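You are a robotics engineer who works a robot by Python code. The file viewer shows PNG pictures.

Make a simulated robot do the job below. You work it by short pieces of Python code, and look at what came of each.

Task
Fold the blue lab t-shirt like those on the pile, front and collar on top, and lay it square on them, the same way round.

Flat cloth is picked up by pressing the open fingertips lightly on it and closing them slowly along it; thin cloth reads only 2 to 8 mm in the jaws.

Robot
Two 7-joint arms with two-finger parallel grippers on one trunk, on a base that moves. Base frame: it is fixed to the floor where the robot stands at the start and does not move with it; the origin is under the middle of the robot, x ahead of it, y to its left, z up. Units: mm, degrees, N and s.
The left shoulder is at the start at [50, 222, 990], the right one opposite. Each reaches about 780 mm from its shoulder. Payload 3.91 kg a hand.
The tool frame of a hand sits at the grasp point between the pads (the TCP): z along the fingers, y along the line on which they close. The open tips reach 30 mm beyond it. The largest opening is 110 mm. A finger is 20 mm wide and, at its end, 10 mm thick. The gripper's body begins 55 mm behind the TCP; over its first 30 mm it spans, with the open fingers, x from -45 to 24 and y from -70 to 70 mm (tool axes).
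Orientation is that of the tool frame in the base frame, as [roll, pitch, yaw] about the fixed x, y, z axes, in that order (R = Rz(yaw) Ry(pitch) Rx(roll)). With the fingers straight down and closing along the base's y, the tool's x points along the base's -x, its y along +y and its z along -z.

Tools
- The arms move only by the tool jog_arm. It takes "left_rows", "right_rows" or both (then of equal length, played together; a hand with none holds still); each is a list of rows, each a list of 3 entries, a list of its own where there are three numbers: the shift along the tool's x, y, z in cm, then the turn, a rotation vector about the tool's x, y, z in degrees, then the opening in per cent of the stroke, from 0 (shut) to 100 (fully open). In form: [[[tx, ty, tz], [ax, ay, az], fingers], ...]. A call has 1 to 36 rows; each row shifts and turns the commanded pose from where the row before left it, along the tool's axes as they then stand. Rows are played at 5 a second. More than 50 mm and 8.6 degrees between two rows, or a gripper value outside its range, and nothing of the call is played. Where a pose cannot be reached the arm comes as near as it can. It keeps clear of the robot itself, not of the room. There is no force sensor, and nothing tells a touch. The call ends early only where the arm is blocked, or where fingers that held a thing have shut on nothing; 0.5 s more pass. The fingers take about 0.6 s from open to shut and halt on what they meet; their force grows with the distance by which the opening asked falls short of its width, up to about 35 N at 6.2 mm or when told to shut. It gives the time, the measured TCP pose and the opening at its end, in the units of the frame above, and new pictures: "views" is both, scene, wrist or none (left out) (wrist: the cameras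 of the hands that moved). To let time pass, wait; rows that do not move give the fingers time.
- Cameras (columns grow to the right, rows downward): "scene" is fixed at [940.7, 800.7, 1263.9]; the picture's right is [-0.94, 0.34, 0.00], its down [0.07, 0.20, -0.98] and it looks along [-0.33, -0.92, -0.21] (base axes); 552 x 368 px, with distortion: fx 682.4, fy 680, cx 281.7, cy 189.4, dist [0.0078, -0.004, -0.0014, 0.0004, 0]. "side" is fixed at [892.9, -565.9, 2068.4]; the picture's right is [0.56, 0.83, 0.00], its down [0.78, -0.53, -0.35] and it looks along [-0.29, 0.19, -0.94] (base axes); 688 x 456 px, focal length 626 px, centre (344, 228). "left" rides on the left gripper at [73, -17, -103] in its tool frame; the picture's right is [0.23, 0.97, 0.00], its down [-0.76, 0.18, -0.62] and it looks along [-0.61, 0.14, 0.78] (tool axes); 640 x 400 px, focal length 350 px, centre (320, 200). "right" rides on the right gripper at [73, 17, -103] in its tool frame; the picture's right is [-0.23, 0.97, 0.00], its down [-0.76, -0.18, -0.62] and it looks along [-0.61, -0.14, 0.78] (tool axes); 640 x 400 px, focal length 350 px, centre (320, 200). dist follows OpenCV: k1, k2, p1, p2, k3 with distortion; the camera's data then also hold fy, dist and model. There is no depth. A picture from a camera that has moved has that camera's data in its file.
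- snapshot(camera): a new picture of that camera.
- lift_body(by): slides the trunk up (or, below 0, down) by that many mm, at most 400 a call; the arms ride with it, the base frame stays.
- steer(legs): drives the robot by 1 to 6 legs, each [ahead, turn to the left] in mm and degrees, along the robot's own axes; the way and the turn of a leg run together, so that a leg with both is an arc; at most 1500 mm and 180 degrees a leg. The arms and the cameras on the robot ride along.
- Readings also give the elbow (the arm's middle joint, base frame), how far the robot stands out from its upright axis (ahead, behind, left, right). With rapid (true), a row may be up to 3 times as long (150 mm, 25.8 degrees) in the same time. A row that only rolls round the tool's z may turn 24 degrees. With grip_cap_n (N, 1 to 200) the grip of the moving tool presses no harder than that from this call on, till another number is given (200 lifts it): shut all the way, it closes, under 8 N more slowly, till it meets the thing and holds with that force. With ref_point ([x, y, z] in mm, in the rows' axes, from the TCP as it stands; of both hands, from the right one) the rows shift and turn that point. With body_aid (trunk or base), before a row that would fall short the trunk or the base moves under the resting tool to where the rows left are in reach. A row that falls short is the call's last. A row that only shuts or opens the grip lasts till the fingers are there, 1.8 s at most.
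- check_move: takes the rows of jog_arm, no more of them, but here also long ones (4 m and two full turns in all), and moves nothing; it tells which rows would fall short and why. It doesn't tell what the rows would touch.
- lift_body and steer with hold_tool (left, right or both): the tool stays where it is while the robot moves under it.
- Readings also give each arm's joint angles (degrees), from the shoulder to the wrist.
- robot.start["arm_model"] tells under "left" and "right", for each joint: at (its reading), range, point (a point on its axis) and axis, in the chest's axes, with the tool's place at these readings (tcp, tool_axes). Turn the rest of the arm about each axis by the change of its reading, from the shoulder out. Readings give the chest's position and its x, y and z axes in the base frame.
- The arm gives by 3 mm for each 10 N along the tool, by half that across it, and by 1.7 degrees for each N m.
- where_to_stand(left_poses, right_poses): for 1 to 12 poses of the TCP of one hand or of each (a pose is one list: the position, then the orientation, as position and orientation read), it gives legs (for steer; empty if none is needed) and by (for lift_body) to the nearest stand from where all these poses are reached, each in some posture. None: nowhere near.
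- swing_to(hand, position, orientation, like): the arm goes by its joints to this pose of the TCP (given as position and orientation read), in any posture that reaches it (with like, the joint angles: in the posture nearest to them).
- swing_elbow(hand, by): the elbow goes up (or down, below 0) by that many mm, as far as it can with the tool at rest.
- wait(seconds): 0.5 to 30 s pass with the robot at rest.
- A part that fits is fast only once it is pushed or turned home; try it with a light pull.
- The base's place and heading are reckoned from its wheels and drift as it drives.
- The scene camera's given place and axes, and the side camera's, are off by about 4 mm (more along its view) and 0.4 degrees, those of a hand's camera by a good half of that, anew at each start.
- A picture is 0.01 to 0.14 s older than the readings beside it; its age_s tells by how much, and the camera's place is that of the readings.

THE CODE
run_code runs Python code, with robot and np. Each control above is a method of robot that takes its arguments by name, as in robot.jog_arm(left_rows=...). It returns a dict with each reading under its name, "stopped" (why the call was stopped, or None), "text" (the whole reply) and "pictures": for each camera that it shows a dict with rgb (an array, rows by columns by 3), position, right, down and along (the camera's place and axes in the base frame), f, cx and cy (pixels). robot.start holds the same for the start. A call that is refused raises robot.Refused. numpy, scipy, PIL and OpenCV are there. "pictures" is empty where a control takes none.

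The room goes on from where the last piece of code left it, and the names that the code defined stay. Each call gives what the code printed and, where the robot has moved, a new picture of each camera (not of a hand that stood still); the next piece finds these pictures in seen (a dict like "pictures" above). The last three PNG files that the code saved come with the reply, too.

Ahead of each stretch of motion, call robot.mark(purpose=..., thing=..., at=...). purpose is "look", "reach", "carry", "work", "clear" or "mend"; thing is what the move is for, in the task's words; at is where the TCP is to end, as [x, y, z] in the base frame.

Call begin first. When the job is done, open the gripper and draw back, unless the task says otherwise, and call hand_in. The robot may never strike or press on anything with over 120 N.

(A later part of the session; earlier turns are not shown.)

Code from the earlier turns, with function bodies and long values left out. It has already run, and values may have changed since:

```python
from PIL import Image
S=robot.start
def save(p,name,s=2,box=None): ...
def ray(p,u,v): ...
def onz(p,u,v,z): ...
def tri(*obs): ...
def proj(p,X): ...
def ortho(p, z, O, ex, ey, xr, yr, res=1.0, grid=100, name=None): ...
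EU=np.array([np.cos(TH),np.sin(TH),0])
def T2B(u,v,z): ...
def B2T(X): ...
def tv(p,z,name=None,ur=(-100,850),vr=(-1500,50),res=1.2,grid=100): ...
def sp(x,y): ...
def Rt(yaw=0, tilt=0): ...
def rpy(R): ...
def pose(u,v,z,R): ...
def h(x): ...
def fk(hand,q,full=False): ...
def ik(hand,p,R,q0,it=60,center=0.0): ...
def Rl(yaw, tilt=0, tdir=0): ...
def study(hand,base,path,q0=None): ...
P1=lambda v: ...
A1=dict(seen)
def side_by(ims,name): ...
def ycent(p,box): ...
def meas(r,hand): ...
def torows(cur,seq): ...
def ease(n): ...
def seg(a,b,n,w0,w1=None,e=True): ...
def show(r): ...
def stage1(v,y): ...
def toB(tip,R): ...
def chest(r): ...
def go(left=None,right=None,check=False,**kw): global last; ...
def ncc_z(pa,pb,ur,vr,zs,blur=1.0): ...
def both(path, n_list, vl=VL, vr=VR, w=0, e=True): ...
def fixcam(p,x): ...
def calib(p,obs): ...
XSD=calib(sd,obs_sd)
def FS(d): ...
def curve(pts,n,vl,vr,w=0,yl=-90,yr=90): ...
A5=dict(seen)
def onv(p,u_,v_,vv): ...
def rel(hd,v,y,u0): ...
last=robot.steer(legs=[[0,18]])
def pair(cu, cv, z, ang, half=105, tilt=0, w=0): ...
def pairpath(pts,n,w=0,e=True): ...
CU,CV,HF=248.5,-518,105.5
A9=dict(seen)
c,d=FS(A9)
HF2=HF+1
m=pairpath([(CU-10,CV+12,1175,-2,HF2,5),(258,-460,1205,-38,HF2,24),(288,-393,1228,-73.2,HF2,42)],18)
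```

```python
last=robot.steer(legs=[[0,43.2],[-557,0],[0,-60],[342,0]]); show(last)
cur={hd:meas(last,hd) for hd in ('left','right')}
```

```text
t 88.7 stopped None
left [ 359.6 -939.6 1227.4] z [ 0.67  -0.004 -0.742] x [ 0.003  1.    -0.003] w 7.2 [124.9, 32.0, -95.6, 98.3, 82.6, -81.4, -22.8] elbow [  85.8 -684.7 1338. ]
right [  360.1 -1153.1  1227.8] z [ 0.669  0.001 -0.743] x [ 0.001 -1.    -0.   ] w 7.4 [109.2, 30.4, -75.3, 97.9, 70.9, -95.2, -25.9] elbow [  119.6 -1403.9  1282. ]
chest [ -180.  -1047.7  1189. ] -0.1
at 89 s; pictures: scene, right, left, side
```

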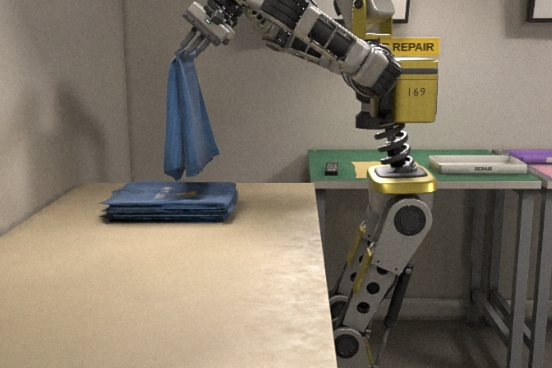

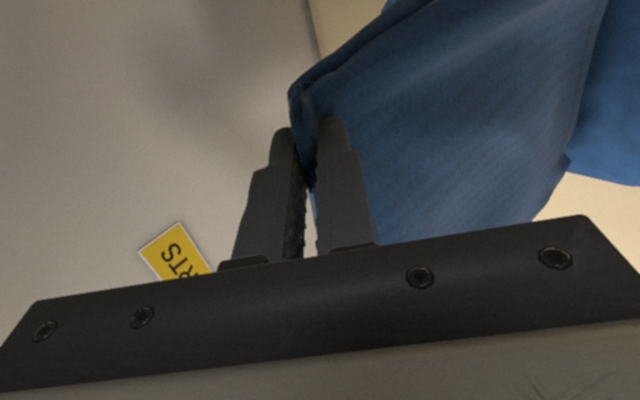

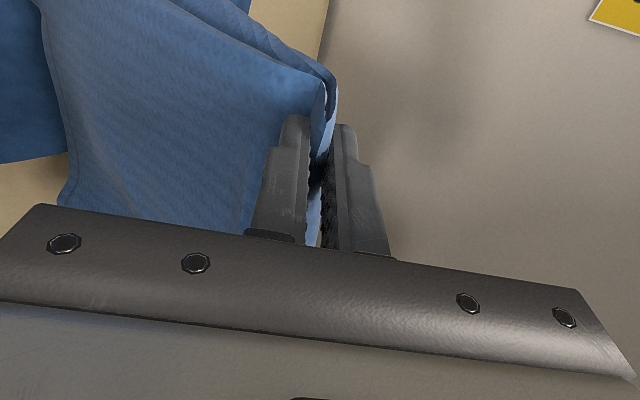

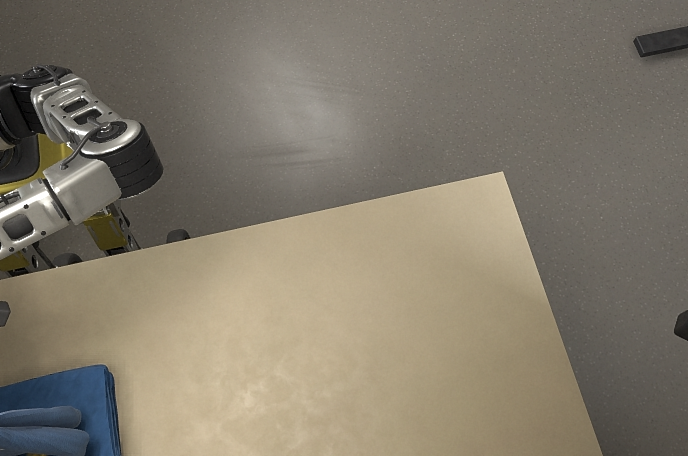

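```python
B1=dict(seen); c,d=FS(B1)
ims=[tv(p,853,None,(150,800),(-1300,-780),1.15,50) for p in (B1['left'],B1['right'],A1['right'])]
side_by(ims,'o1.png')
for uv in ((0,164),(30,159),(66,153)): print('L sees right edge',B2T(onz(B1['left'],*uv,850)))
for uv in ((570,171),(600,177),(639,185)): print('R sees left edge',B2T(onz(B1['right'],*uv,850)))
print('wall foot L',B2T(onz(B1['left'],329,0,800)),B2T(onz(B1['left'],318,58,800)),'R',B2T(onz(B1['right'],309,0,800)),B2T(onz(B1['right'],321,55,800)))
print('old wall foot L',B2T(onz(A5['left'],396,0,800)),B2T(onz(A5['left'],356,130,800)),'R',B2T(onz(A5['right'],245,0,800)),B2T(onz(A5['right'],284,115,800)))
save(B1['scene'],'s.png',4,(80,0,300,240))
for hd in ('left','right'): print(hd,'tip in scene',proj(c,T2B(*cur[hd][0])).round(1))
```

```text
L sees right edge [  255.6 -1167.8   850. ]
L sees right edge [  283.6 -1168.    850. ]
L sees right edge [  320.7 -1168.2   850. ]
R sees left edge [ 320.4 -897.7  850. ]
R sees left edge [ 287.9 -897.7  850. ]
R sees left edge [ 249.5 -897.4  850. ]
wall foot L [ 778.6 -974.4  800. ] [  783.6 -1080.5   800. ] R [  784.  -1119.5   800. ] [  784.5 -1019.2   800. ]
old wall foot L [ 773.4 -186.6  800. ] [ 780.9 -393.8  800. ] R [ 773.6 -844.8  800. ] [ 768.2 -668.2  800. ]
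left tip in scene [176.   56.7]
right tip in scene [189.   54.8]
at 89 s; pictures: o1.png, s.png
```

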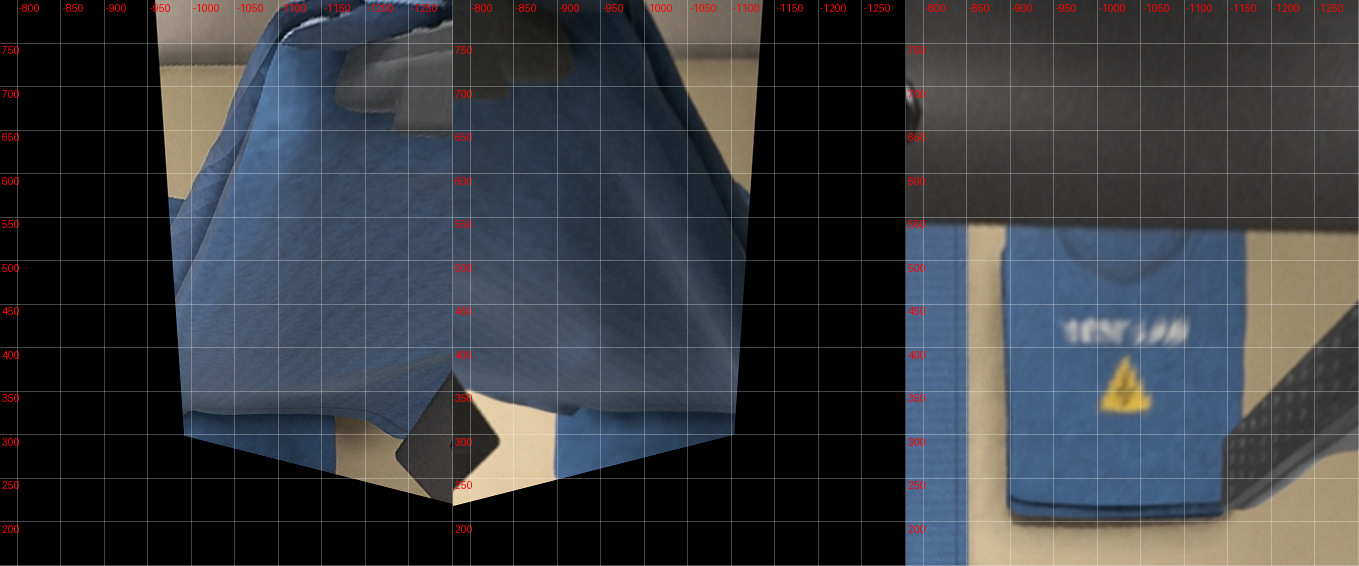

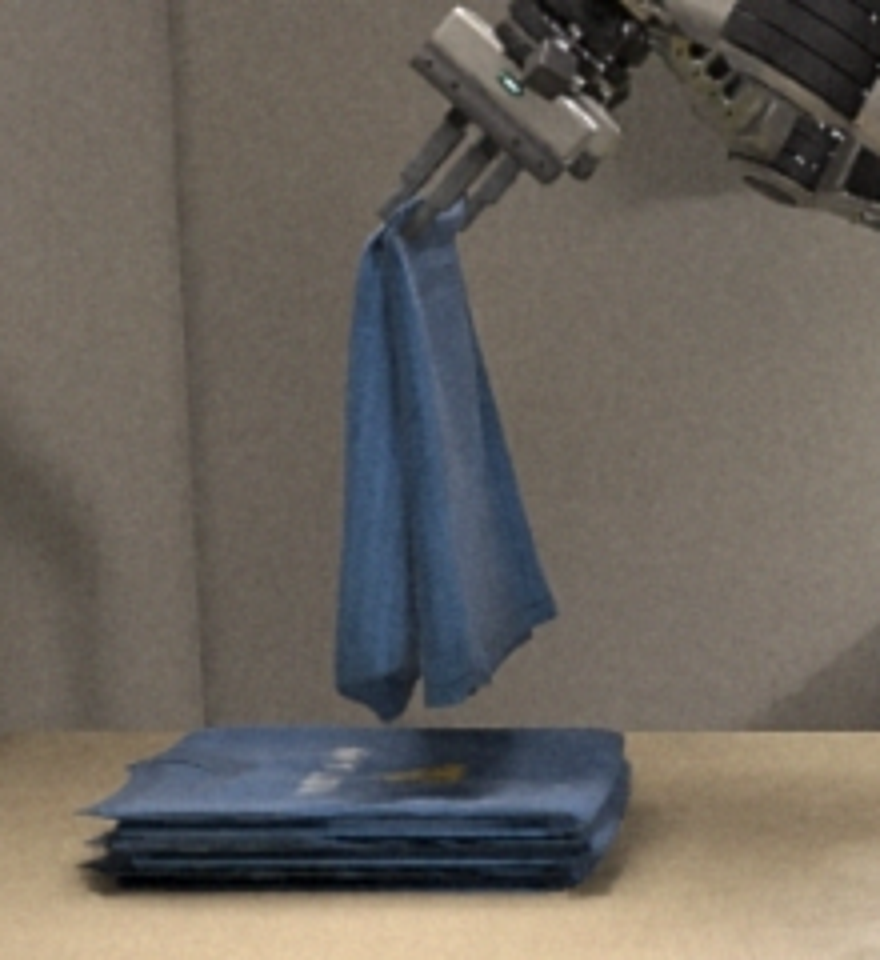

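```python
for k,uv,vv in (('hem left',(187.5,176),-915),('collar tip',(177,180),-965),('shoulder left',(164.5,172),-905),('hem right',(218.7,153.7),-1170),('hem mid',(202,171),-1000)): print(k,onv(c,*uv,vv))
print('pile collar tip',onv(c,90+172/8,165+213/8,-1110),'corner',onv(c,90+72/8,165+305/8,-897), 'front', onv(c,90+1105/8,165+315/8,-900))
PV=-1033
def lp(pts,n,e=True): return pairpath([(u,PV,z,-90,HF2,t) for u,z,t in pts],n,e=e)
m0=pairpath([(360,-1046.3,1227.6,-90,HF2,42),(520,-1036,1226,-90,HF2,54),(612,PV,1205,-90,HF2,62),(622,PV,1165,-90,HF2,63)],16)
m1=lp([(622,1165,63),(565,1150,60),(500,1120,56),(430,1072,53),(350,998,50),(290,930,50),(256,886,50)],20)
go(left=m0['left']+m1['left'],right=m0['right']+m1['right'],check=True)
```

```text
hem left [ 335.8 -915.   923.6]
collar tip [ 372.6 -965.   902.6]
shoulder left [ 393.3 -905.   935.8]
hem right [  283.5 -1170.    940.6]
hem mid [  309.9 -1000.    920.8]
pile collar tip [  591.1 -1110.    837.3] corner [ 565.6 -897.   854. ] front [ 230.  -900.   851.9]
every row is in reach
at 91 s; pictures: scene, side
```

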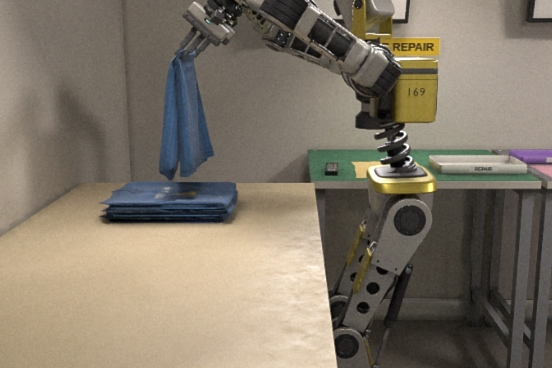

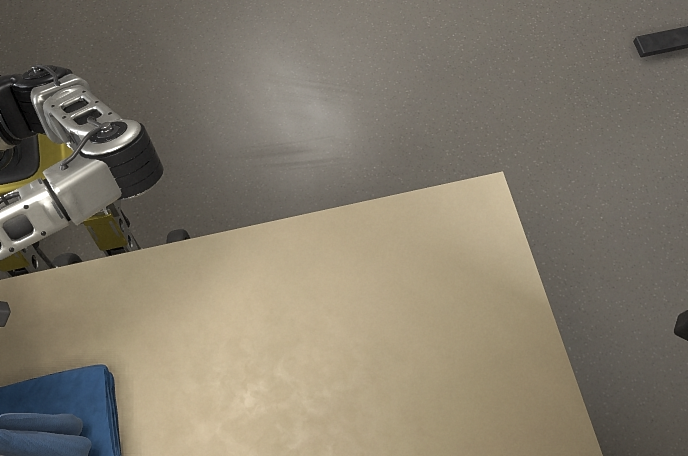

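```python
m0=pairpath([(360,-1046.3,1227.6,-90,HF2,42),(520,-1036,1226,-90,HF2,54),(615,PV,1205,-90,HF2,62),(626,PV,1168,-90,HF2,64)],20)
go(**m0,check=True)
robot.mark(purpose='carry',thing='blue lab t-shirt',at=toB(*m0['right'][-1][:2])[0])
go(**m0);
```

```text
every row is in reach
t 96.0 stopped None
left [ 625.6 -926.1 1167.9] z [ 0.898  0.002 -0.44 ] x [-0.003  1.    -0.002] w 7.2 [100.8, 6.1, -100.9, 33.8, 64.0, -39.6, -44.4] elbow [ 163.5 -813.3 1242. ]
right [  626.1 -1139.5  1167.8] z [ 0.897 -0.001 -0.442] x [-0.001 -1.    -0.   ] w 7.2 [95.2, 0.4, -79.7, 27.6, 47.3, -44.3, -49.7] elbow [  165.9 -1252.   1220. ]
chest [ -179.8 -1047.7  1189.8] -0.1
at 96 s; pictures: scene, right, left, side
```

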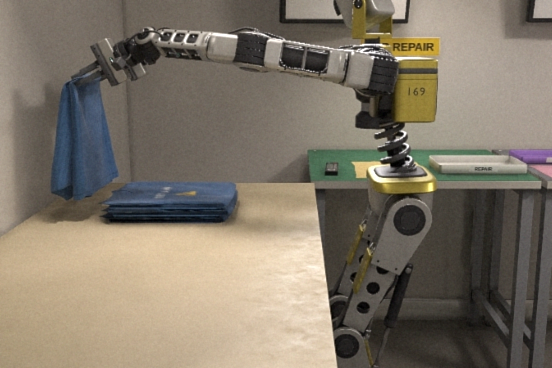

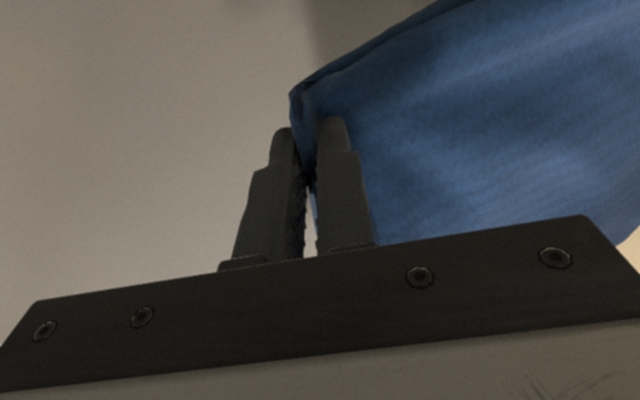

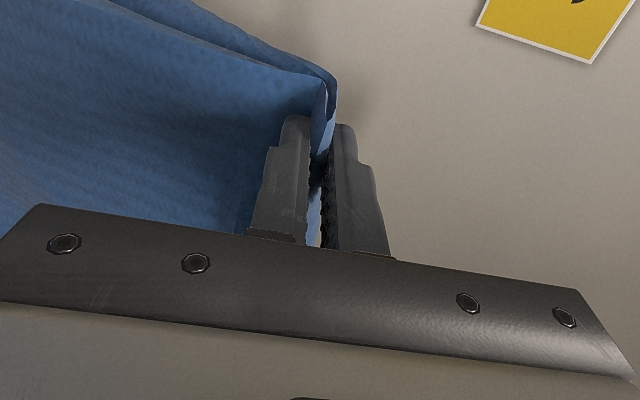

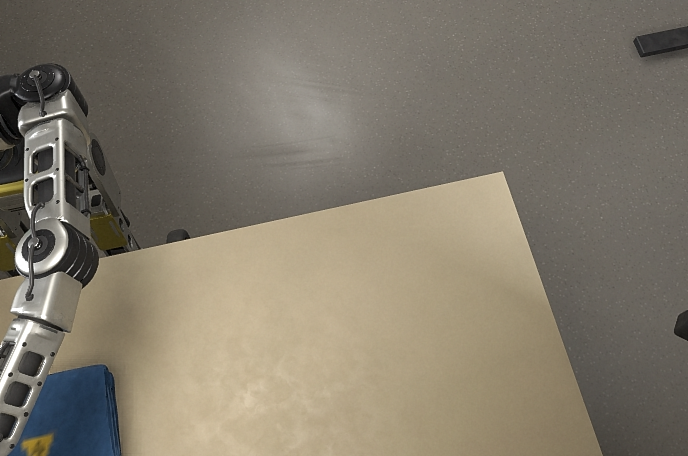

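```python
B2=dict(seen); c,d=FS(B2)
save(B2['scene'],'s.png',6,(30,60,250,235))
for k,uv,vv in (('hem left',(80,197),-915),('collar tip',(68,199),-955),('shoulder left',(51,191),-900),('hem right',(118,173),-1165),('hem mid',(97,191),-1000)): print(k,onv(c,*uv,vv))
```

```text
hem left [ 620.1 -915.   865.9]
collar tip [ 666.1 -955.   850.9]
shoulder left [ 689.9 -900.   885. ]
hem right [  584. -1165.   882.]
hem mid [  600.1 -1000.    863.4]
at 96 s; pictures: s.png
```

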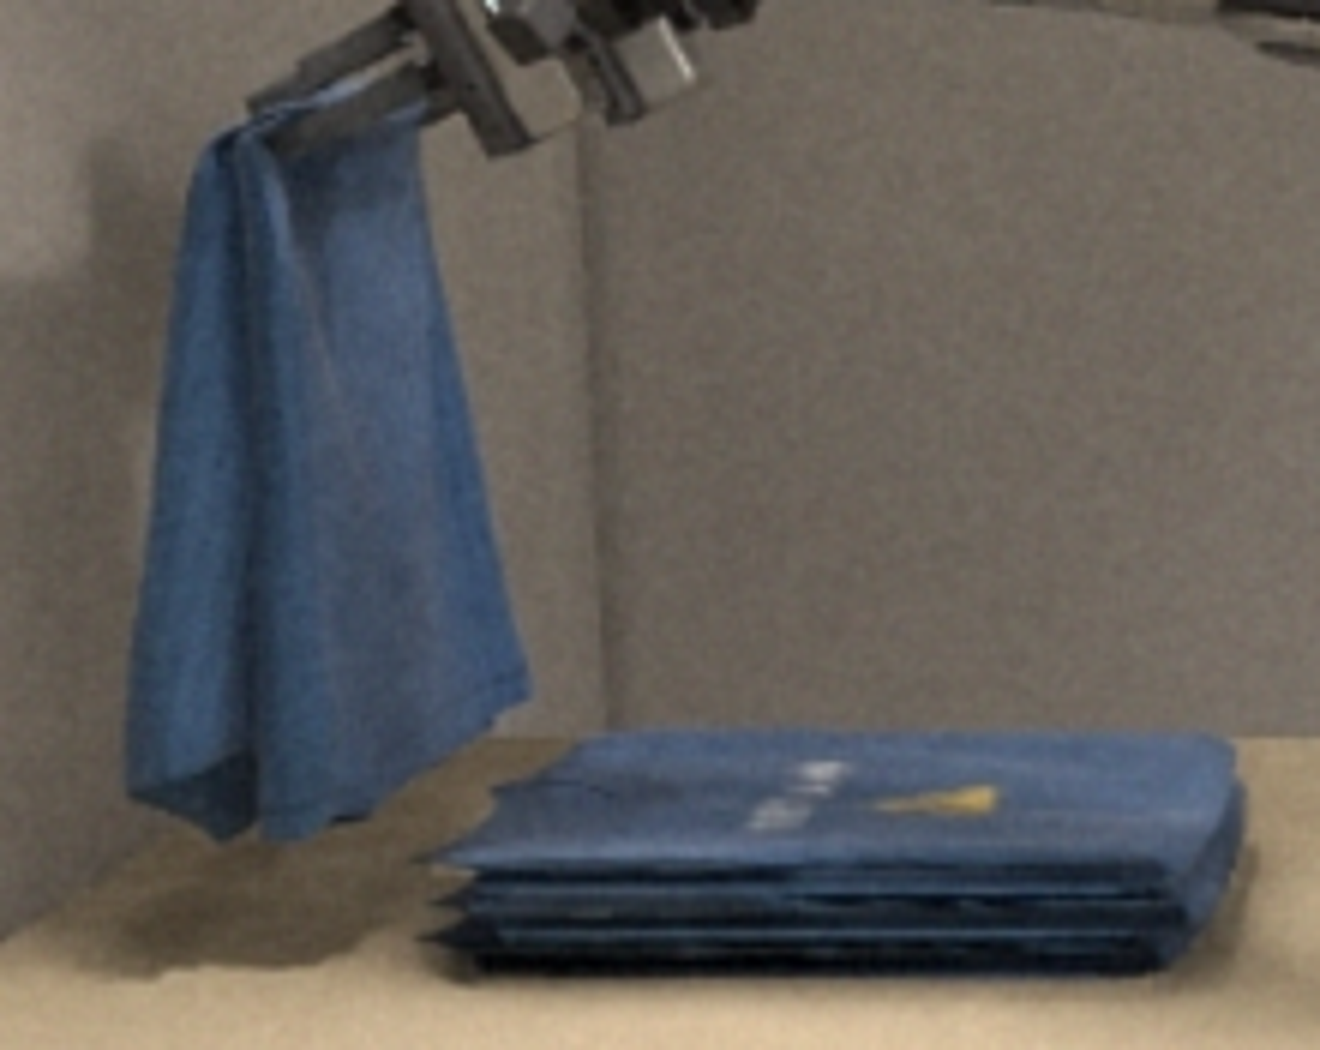

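```python
m1=lp([(626,1168,64),(620,1142,63),(590,1131,61),(530,1118,57),(460,1085,54),(380,1020,52),(315,950,50),(268,893,50)],26)
go(**m1,check=True)
robot.mark(purpose='carry',thing='blue lab t-shirt (lay it on the pile)',at=toB(*m1['right'][-1][:2])[0])
go(**m1);
```

```text
every row is in reach
t 102.3 stopped None
left [ 267.6 -926.7  893.6] z [ 0.767  0.002 -0.641] x [-0.003  1.     0.   ] w 7.2 [84.9, 35.5, -120.9, 127.6, 14.4, -81.6, 23.4] elbow [ 120.4 -665.9 1157. ]
right [  268.1 -1139.4   893.1] z [ 0.765  0.002 -0.644] x [ 0.003 -1.    -0.   ] w 7.2 [69.5, 34.4, -104.0, 125.1, 11.3, -87.5, 11.2] elbow [  109.4 -1421.8  1095. ]
chest [ -179.9 -1047.8  1189.3] -0.1
at 102 s; pictures: scene, right, left, side
```

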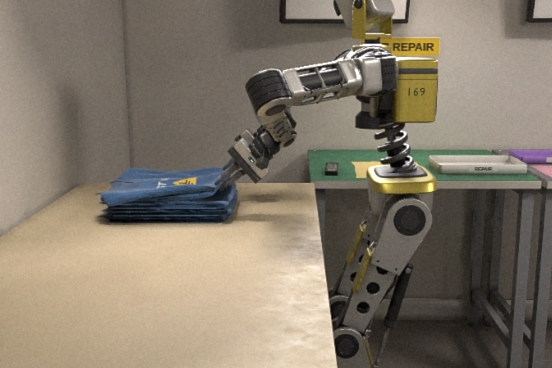

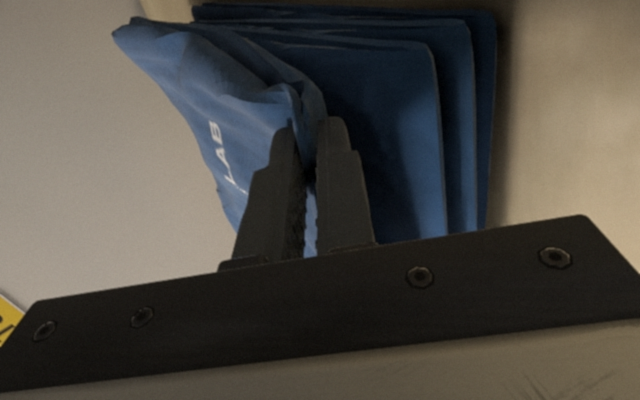

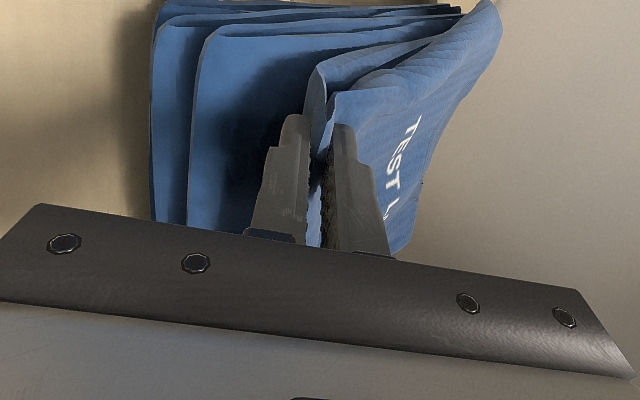

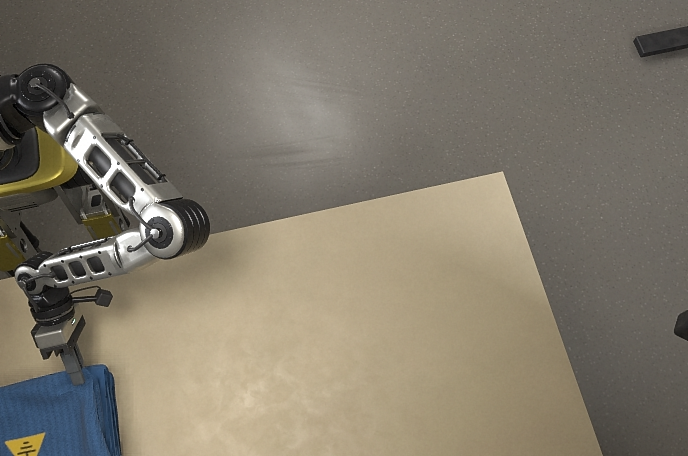

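```python
B3=dict(seen); c,d=FS(B3)
save(B3['scene'],'s.png',7,(85,140,265,235))
side_by([tv(B3['left'],852,None,(180,640),(-1200,-850),0.6,50),tv(B3['right'],852,None,(180,640),(-1200,-850),0.6,50)],'o1.png')
side_by([tv(d,875,None,(180,450),(-1120,-850),0.45,50),tv(fixcam(B1['side'],XSD),852,None,(180,450),(-1120,-850),0.45,50)],'o2.png')
for z in (845,850,855):
  print(z,'L front edge',[B2T(onz(B3['left'],*uv,z)) for uv in ((198,65),(187,220))],'R',[B2T(onz(B3['right'],*uv,z)) for uv in ((436,65),(447,232))])
print('left tip seen by side', onz(d,78,384,893.6+8), B2T(onz(d,78,384,893.6+8)))
```

```text
845 L front edge [array([ 239.9, -909.2,  845. ]), array([ 234.8, -991.8,  845. ])] R [array([  243.2, -1158.1,   845. ]), array([  238.6, -1065. ,   845. ])]
850 L front edge [array([ 236.3, -907. ,  850. ]), array([ 231.5, -986.1,  850. ])] R [array([  239.6, -1160.4,   850. ]), array([  235.1, -1071.1,   850. ])]
855 L front edge [array([ 232.8, -904.7,  855. ]), array([ 228.1, -980.5,  855. ])] R [array([  235.9, -1162.7,   855. ]), array([  231.7, -1077.3,   855. ])]
left tip seen by side [ 506.67076283 -902.45151822  901.6       ] [ 266.7 -931.5  901.6]
at 102 s; pictures: s.png, o1.png, o2.png
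```

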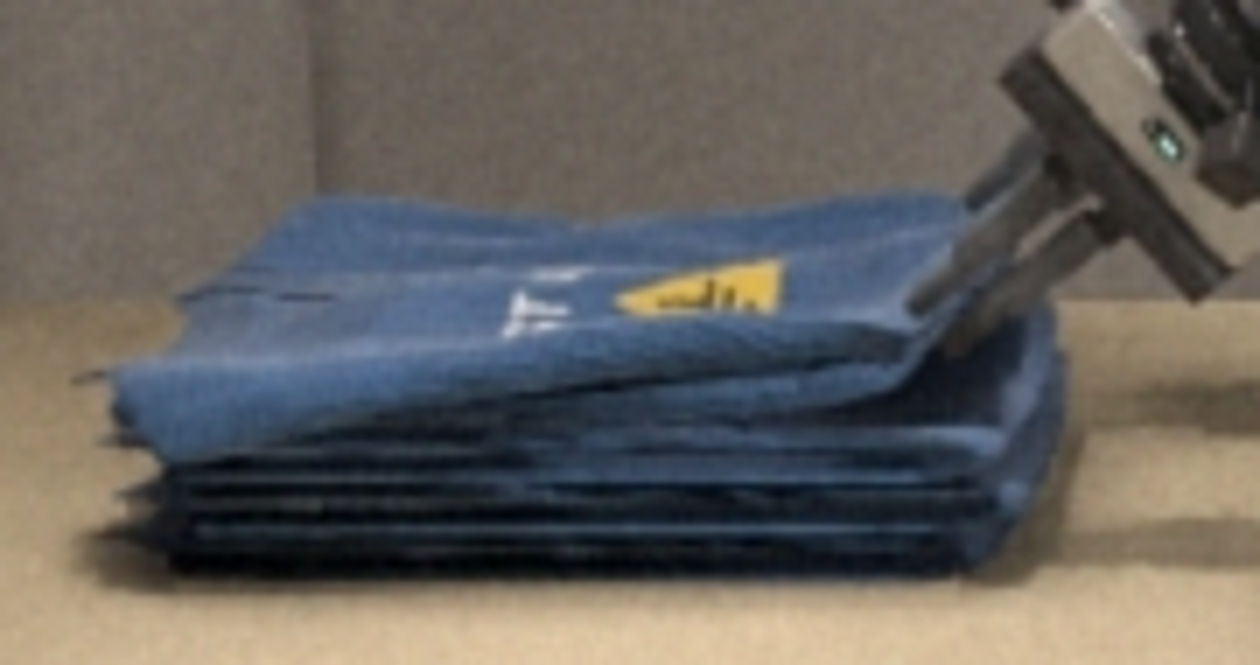

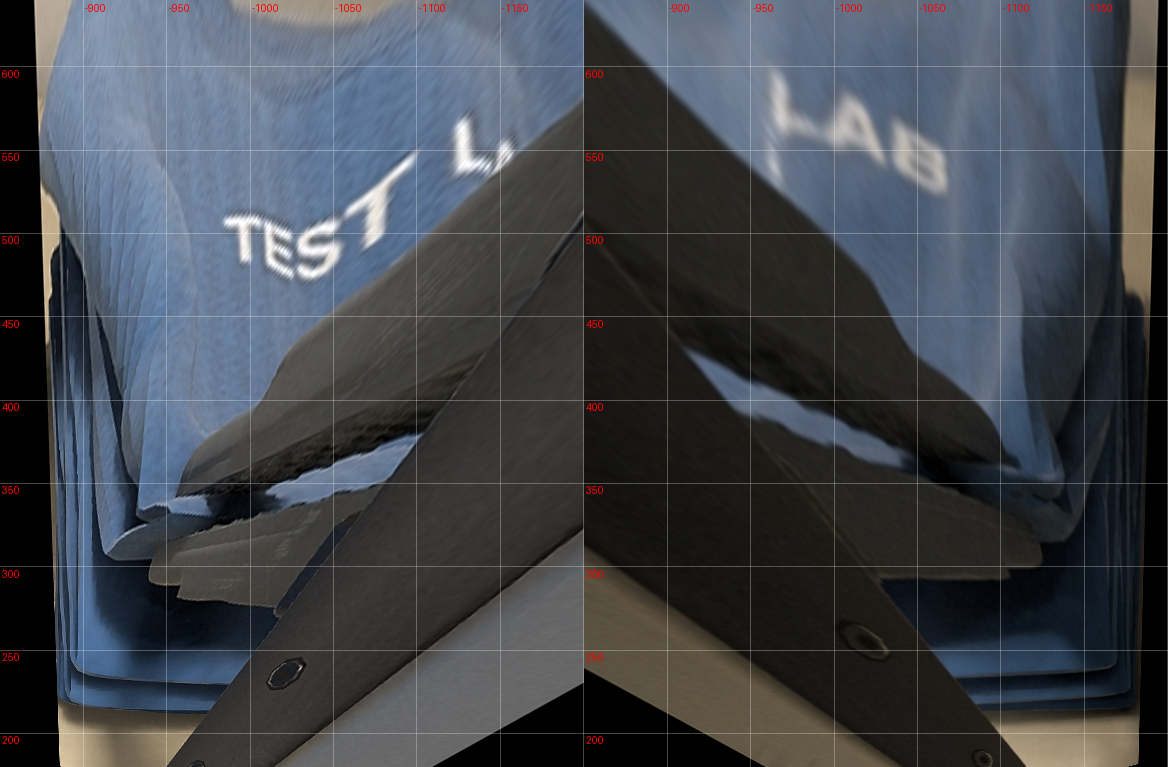

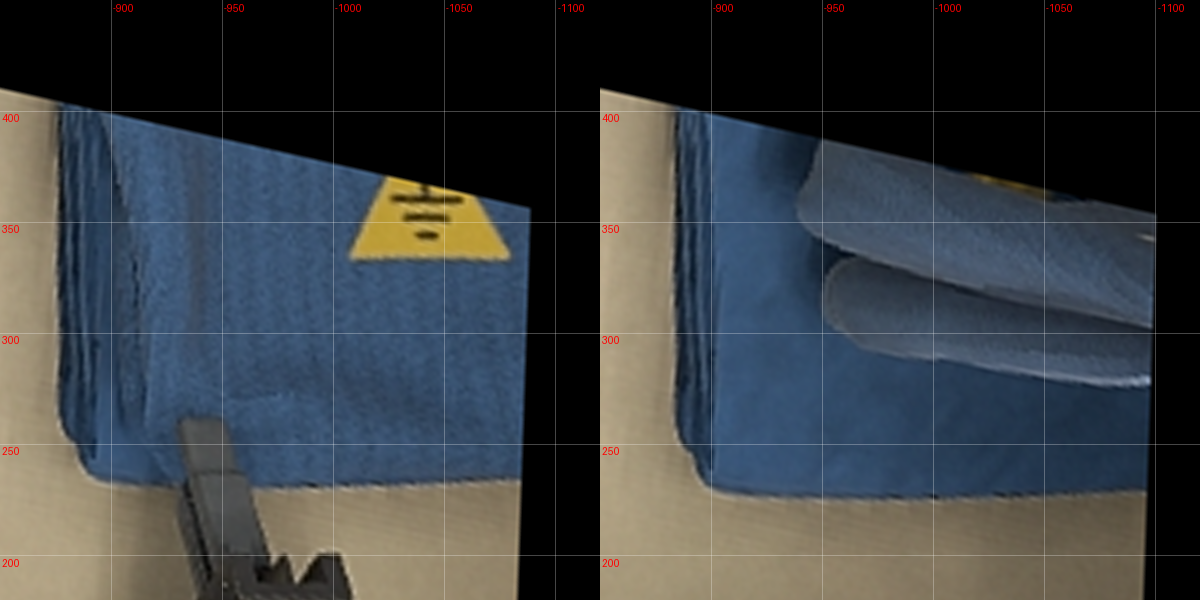

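```python
m2=lp([(268,893,50),(253,868,54)],5)
robot.mark(purpose='carry',thing='blue lab t-shirt (set its fold on the pile)',at=toB(*m2['right'][-1][:2])[0])
go(**m2);
```

```text
t 103.9 stopped None
left [ 253.5 -926.5  869.9] z [ 0.81  -0.002 -0.586] x [0.003 1.    0.   ] w 7.2 [80.0, 33.5, -125.4, 126.9, 3.9, -85.5, 28.5] elbow [ 121.4 -674.1 1133. ]
right [  254.  -1139.7   868.8] z [ 0.812  0.002 -0.584] x [ 0.003 -1.    -0.   ] w 7.4 [64.7, 33.3, -108.6, 124.2, -0.1, -89.4, 15.4] elbow [  102.2 -1417.1  1073. ]
chest [ -179.9 -1047.8  1189.2] -0.1
at 104 s; pictures: scene, right, left, side
```

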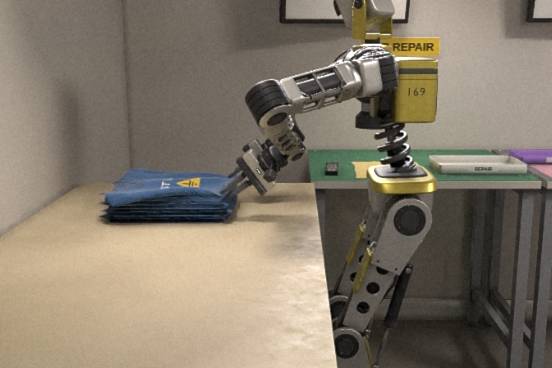

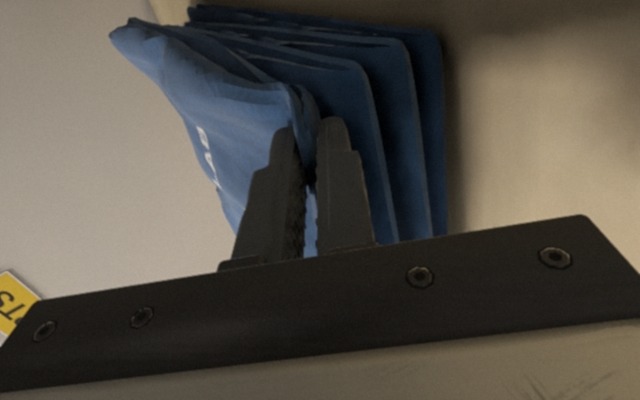

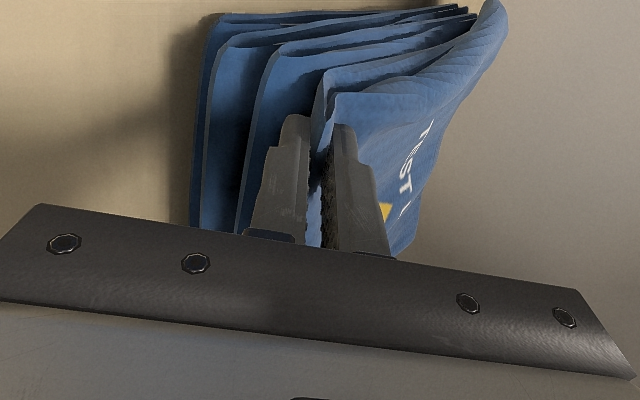

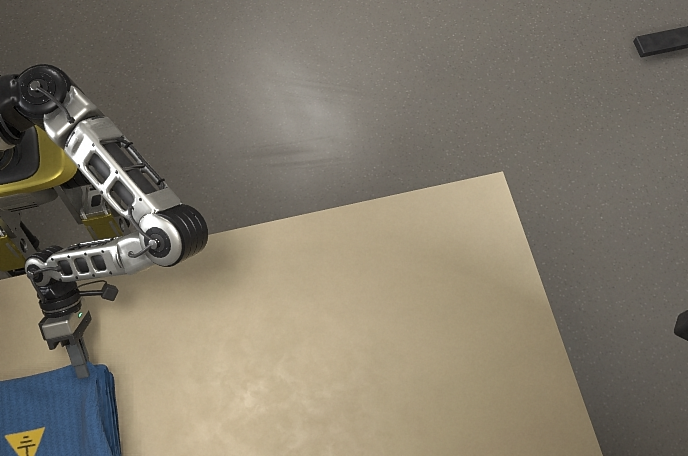

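```python
def rel2(hd,y,dv):
    p,R=cur[hd]; n=np.array([np.cos(np.radians(54)),0,np.sin(np.radians(54))])
    s=[(p+n*5+[0,0,1],R,17),(p+n*9+[0,0,1],R,25)]
    a=(s[-1][0],R); b=(a[0]+[-50,0,4],R); s+=seg(a,b,6,25)
    s+=seg(b,((185,p[1]+dv,1090),Rl(y,35)),10,25,110)
    return s
sl=rel2('left',-90,60); sr=rel2('right',90,-60)
go(left=sl,right=sr,check=True)
```

```text
left hand would fall short: row 12, 13, 14, 15, 16, 17, 18 (row 12: joint 4 at its end (1 is at the shoulder); short by 29.0 mm and 2.0 degrees; the last pose is in reach with the trunk moved by -50.0 mm; with body_aid the robot looks for a place from which the rows are in reach)
right hand would fall short: row 12, 13, 14, 15, 16, 17, 18 (row 12: joint 4 at its end (1 is at the shoulder); short by 6.0 mm and 0.0 degrees; the last pose is in reach with the trunk moved by -50.0 mm; with body_aid the robot looks for a place from which the rows are in reach)
at 104 s; pictures: scene, side
```

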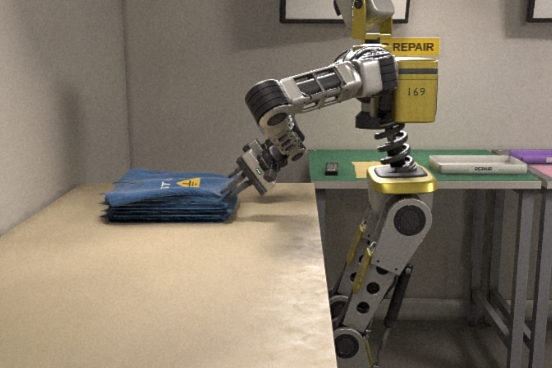

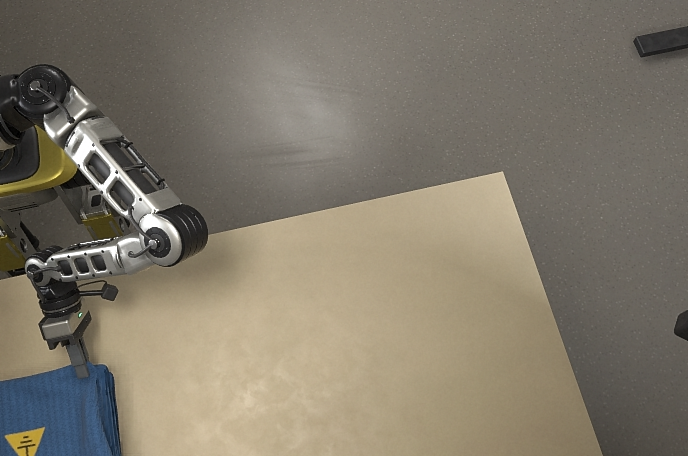

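```python
def rel2(hd,y,dv):
    p,R=cur[hd]; n=np.array([np.cos(np.radians(54)),0,np.sin(np.radians(54))])
    s=[(p+n*5+[0,0,1],R,17),(p+n*9+[0,0,1],R,25)]
    a=(s[-1][0],R); b=(a[0]+[-50,0,4],R); s+=seg(a,b,6,25)
    e=((203,p[1]+dv*0.3,935),Rl(y,28)); s+=seg(b,e,5,25,50,e=False)
    s+=seg(e,((215,p[1]+dv,1100),Rl(y,18)),7,50,110,e=False)
    return s
sl=rel2('left',-90,60); sr=rel2('right',90,-60)
t=robot.check_move(left_rows=torows(cur['left'],sl),right_rows=torows(cur['right'],sr))['text']; print(t)
if 'every row' in t:
    robot.mark(purpose='clear',thing='blue lab t-shirt',at=toB(*sr[-1][:2])[0])
    go(left=sl,right=sr)
```

```text
every row is in reach
t 109.0 stopped None
left [ 215.4 -866.3 1100.3] z [ 0.307 -0.    -0.952] x [-0.004  1.    -0.002] w 110.0 [118.3, 53.1, -95.5, 125.1, 96.8, -88.7, -18.2] elbow [  42.2 -599.7 1279. ]
right [  215.  -1199.2  1100. ] z [ 0.314  0.003 -0.949] x [ 0.004 -1.    -0.002] w 109.8 [98.3, 46.0, -73.0, 124.3, 89.9, -101.8, -12.8] elbow [   87.6 -1471.   1227. ]
chest [ -179.9 -1047.7  1188.8] -0.1
at 109 s; pictures: scene, right, left, side
```

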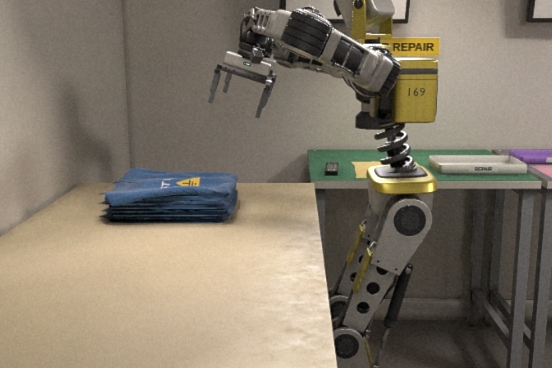

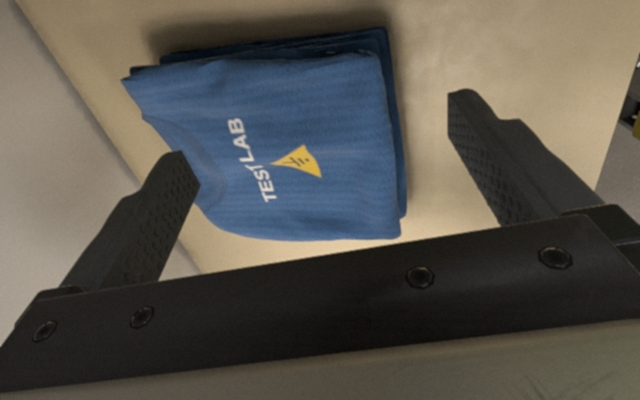

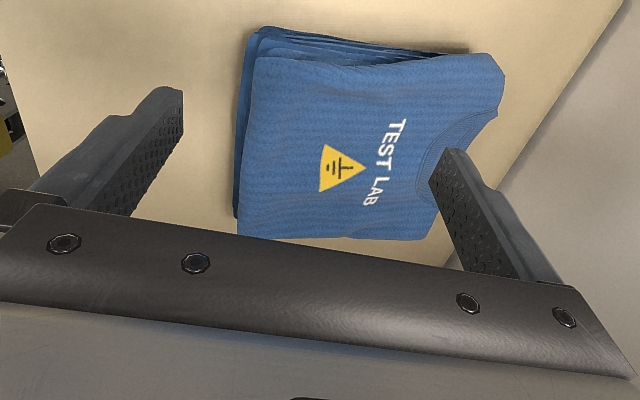

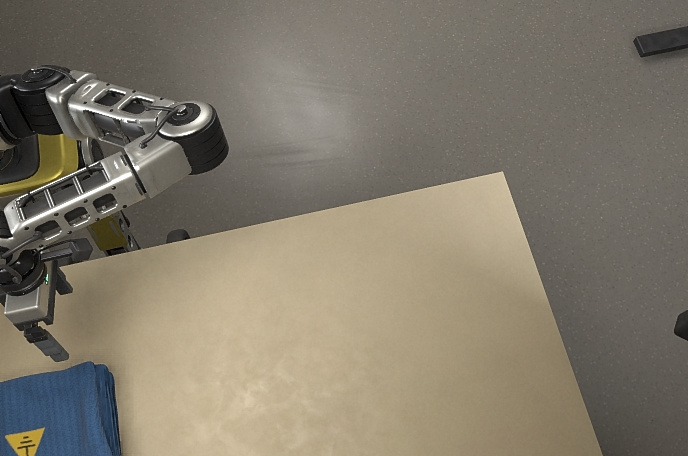

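```python
B4=dict(seen); c,d=FS(B4)
side_by([tv(B4['left'],872,None,(180,640),(-1220,-840),0.6,50),tv(B4['right'],872,None,(180,640),(-1220,-840),0.6,50)],'o1.png')
side_by([Image.fromarray(B4['scene']['rgb'].astype(np.uint8)).crop((90,155,250,235)).resize((1280,640),Image.BICUBIC)],'s.png')
side_by([Image.fromarray(B4['left']['rgb'].astype(np.uint8)).crop((220,10,520,260)).resize((750,625),Image.BICUBIC),Image.fromarray(B4['right']['rgb'].astype(np.uint8)).crop((110,10,420,260)).resize((775,625),Image.BICUBIC)],'h.png')
for k,a,b in (('tri apex',(367,168),(270,165)),('tri left',(325,144),(321,178)),('tri right',(319,193),(304,144)),('front left',(257,58),(400,237)),('front right',(238,234),(377,54))):
    X,e=tri((B4['left'],*a),(B4['right'],*b)); print(k,B2T(X),e)
```

```text
tri apex [  398.9 -1034.6   879.3] [1.2, 1.2]
tri left [  333.3 -1005.9   869.7] [2.1, 2.1]
tri right [  334.7 -1070.9   887.7] [1.4, 1.4]
front left [ 233.9 -908.5  877.5] [2.4, 2.4]
front right [  237.9 -1159.6   869.9] [1.2, 1.2]
at 109 s; pictures: o1.png, s.png, h.png
```

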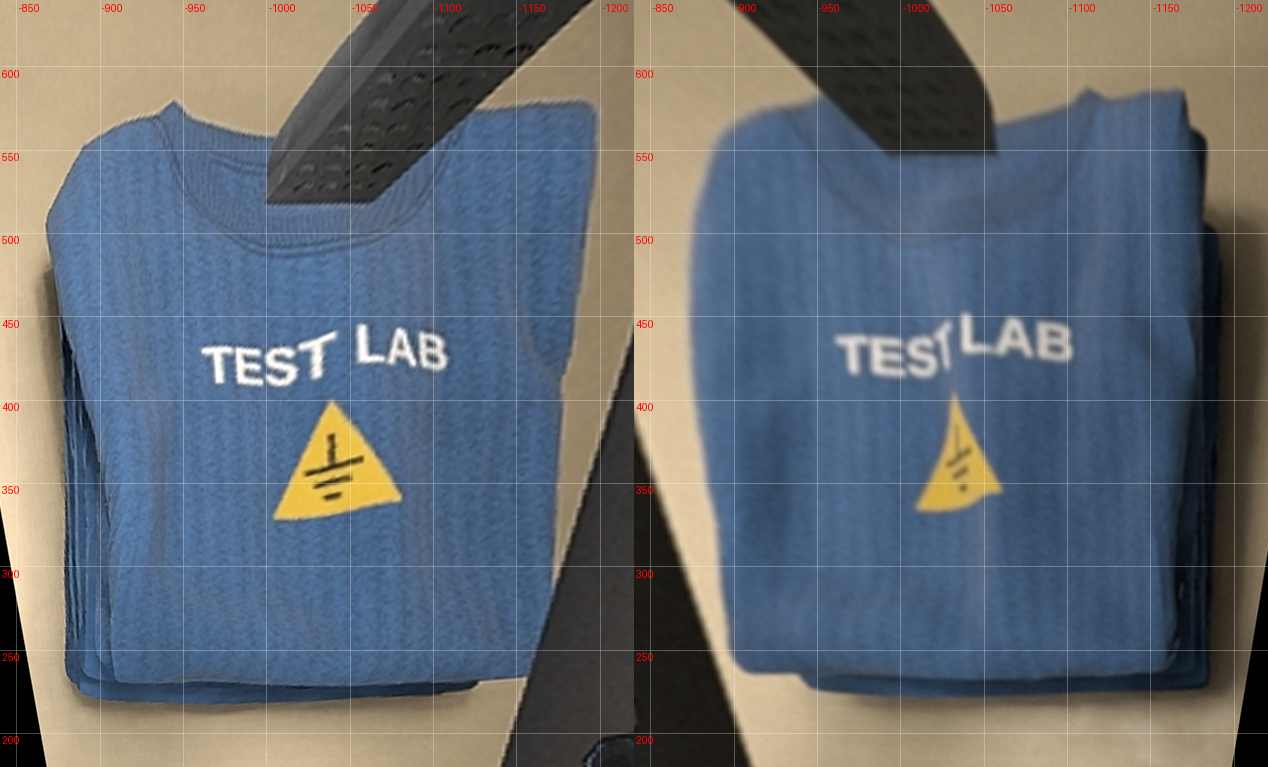

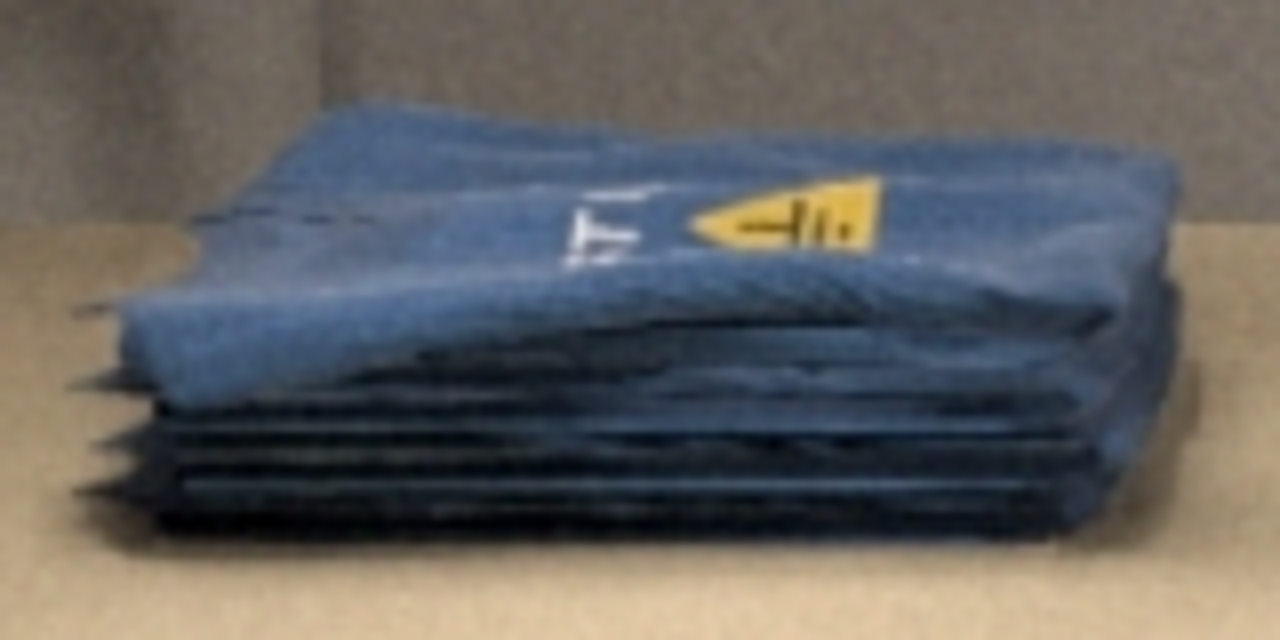

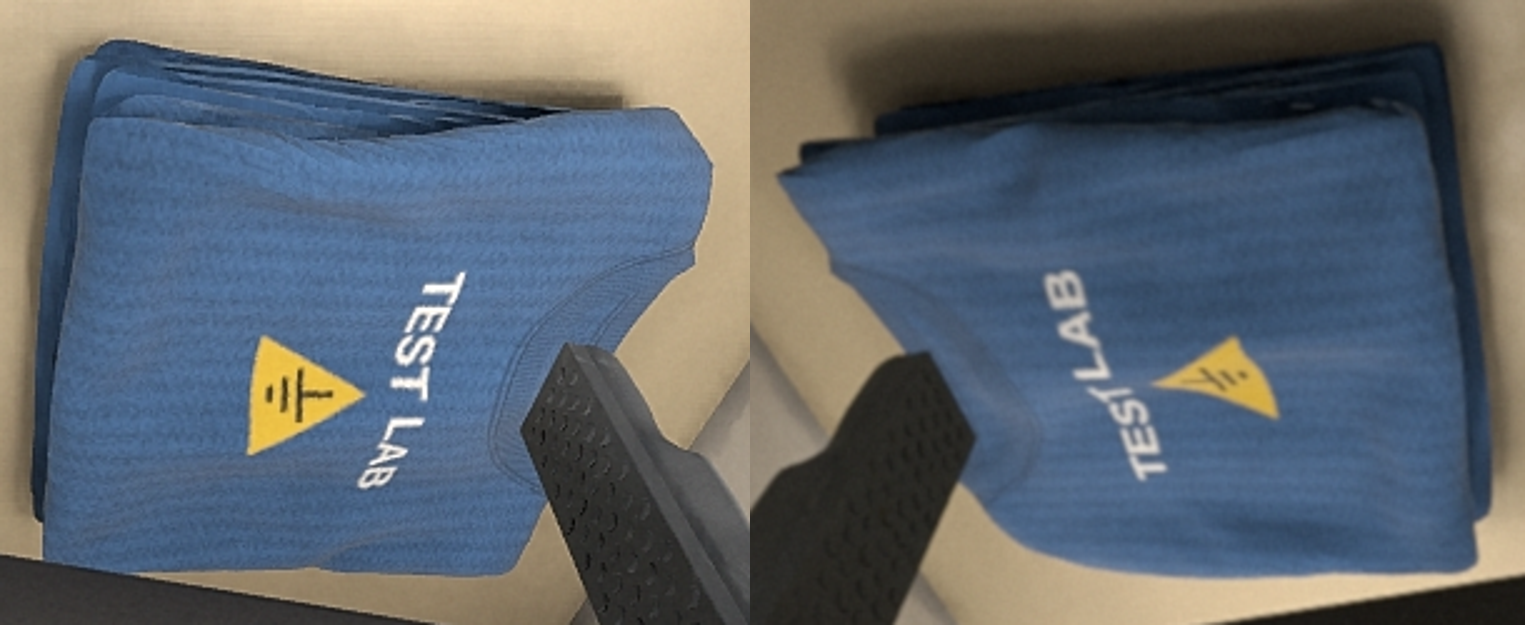

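```python
c2=dict(c); c2['position']=c['position']+7*EU
for k,o in (('left shoulder low',((B4['left'],488,54),(c2,90+180/8,155+408/8))),('left shoulder top',((B4['left'],504,76),(c2,90+122/8,155+305/8))),('left collar tip',((B4['left'],498,116),(c2,90+72/8,155+315/8))),('right shoulder',((B4['left'],424,239),(B4['right'],121,80))),('right shoulder sc',((B4['right'],121,80),(c2,90+350/8,155+100/8))),('right collar tip',((B4['right'],142,118),(c2,90+190/8,155+220/8)))):
    X,e=tri(*o); print(k,B2T(X),e)
a=Image.fromarray(S['pictures']['scene']['rgb'].astype(np.uint8)).crop((90,155,250,235)).resize((960,480),Image.BICUBIC)
b=Image.fromarray(B4['scene']['rgb'].astype(np.uint8)).crop((90,155,250,235)).resize((960,480),Image.BICUBIC)
I=Image.new('RGB',(960,960)); I.paste(a,(0,0)); I.paste(b,(0,480)); I.save('s.png')
```

```text
left shoulder low [ 530.2 -872.7  851.8] [1.1, 1.1]
left shoulder top [ 549.6 -889.1  879.5] [4.2, 4.2]
left collar tip [ 586.9 -947.2  866.6] [0.8, 0.8]
right shoulder [  557.9 -1175.1   892. ] [1.1, 1.1]
right shoulder sc [  547.7 -1177.4   898.5] [2.4, 2.4]
right collar tip [  591.4 -1110.6   865.8] [1.8, 1.8]
at 109 s; pictures: s.png
```

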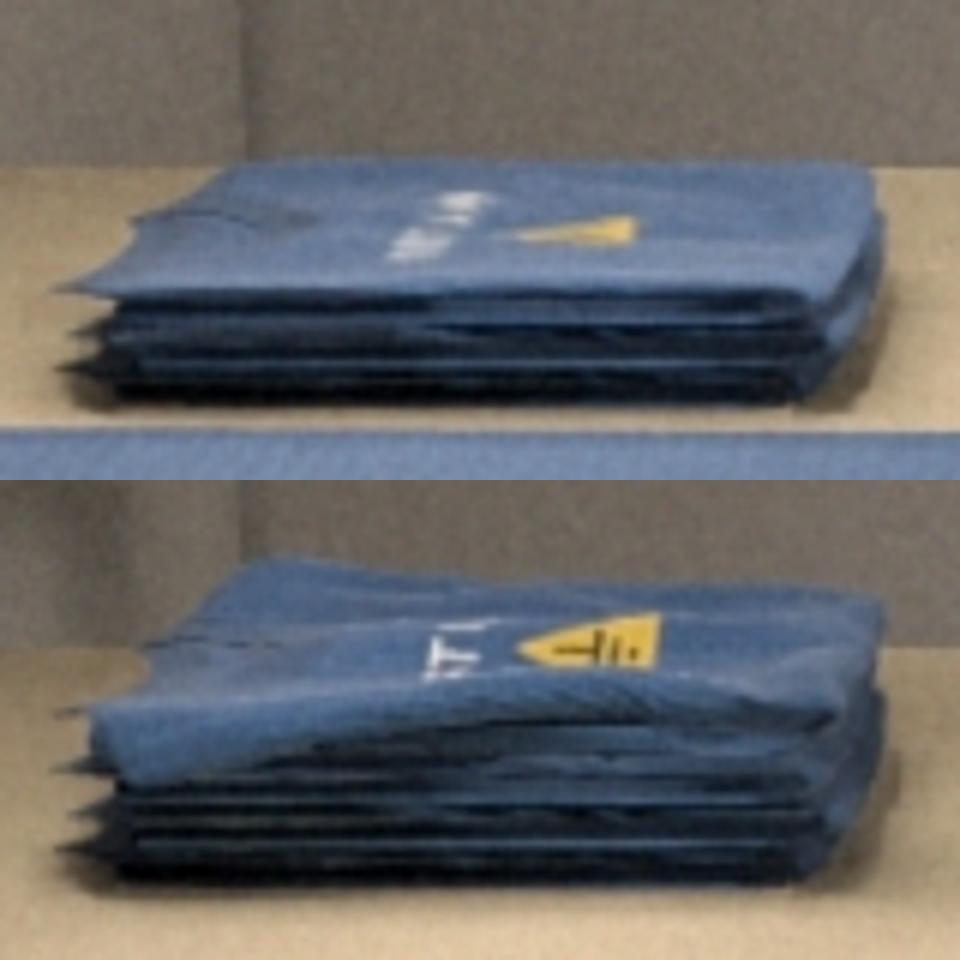

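Request:
hand_in()

```text
Handed in.
```

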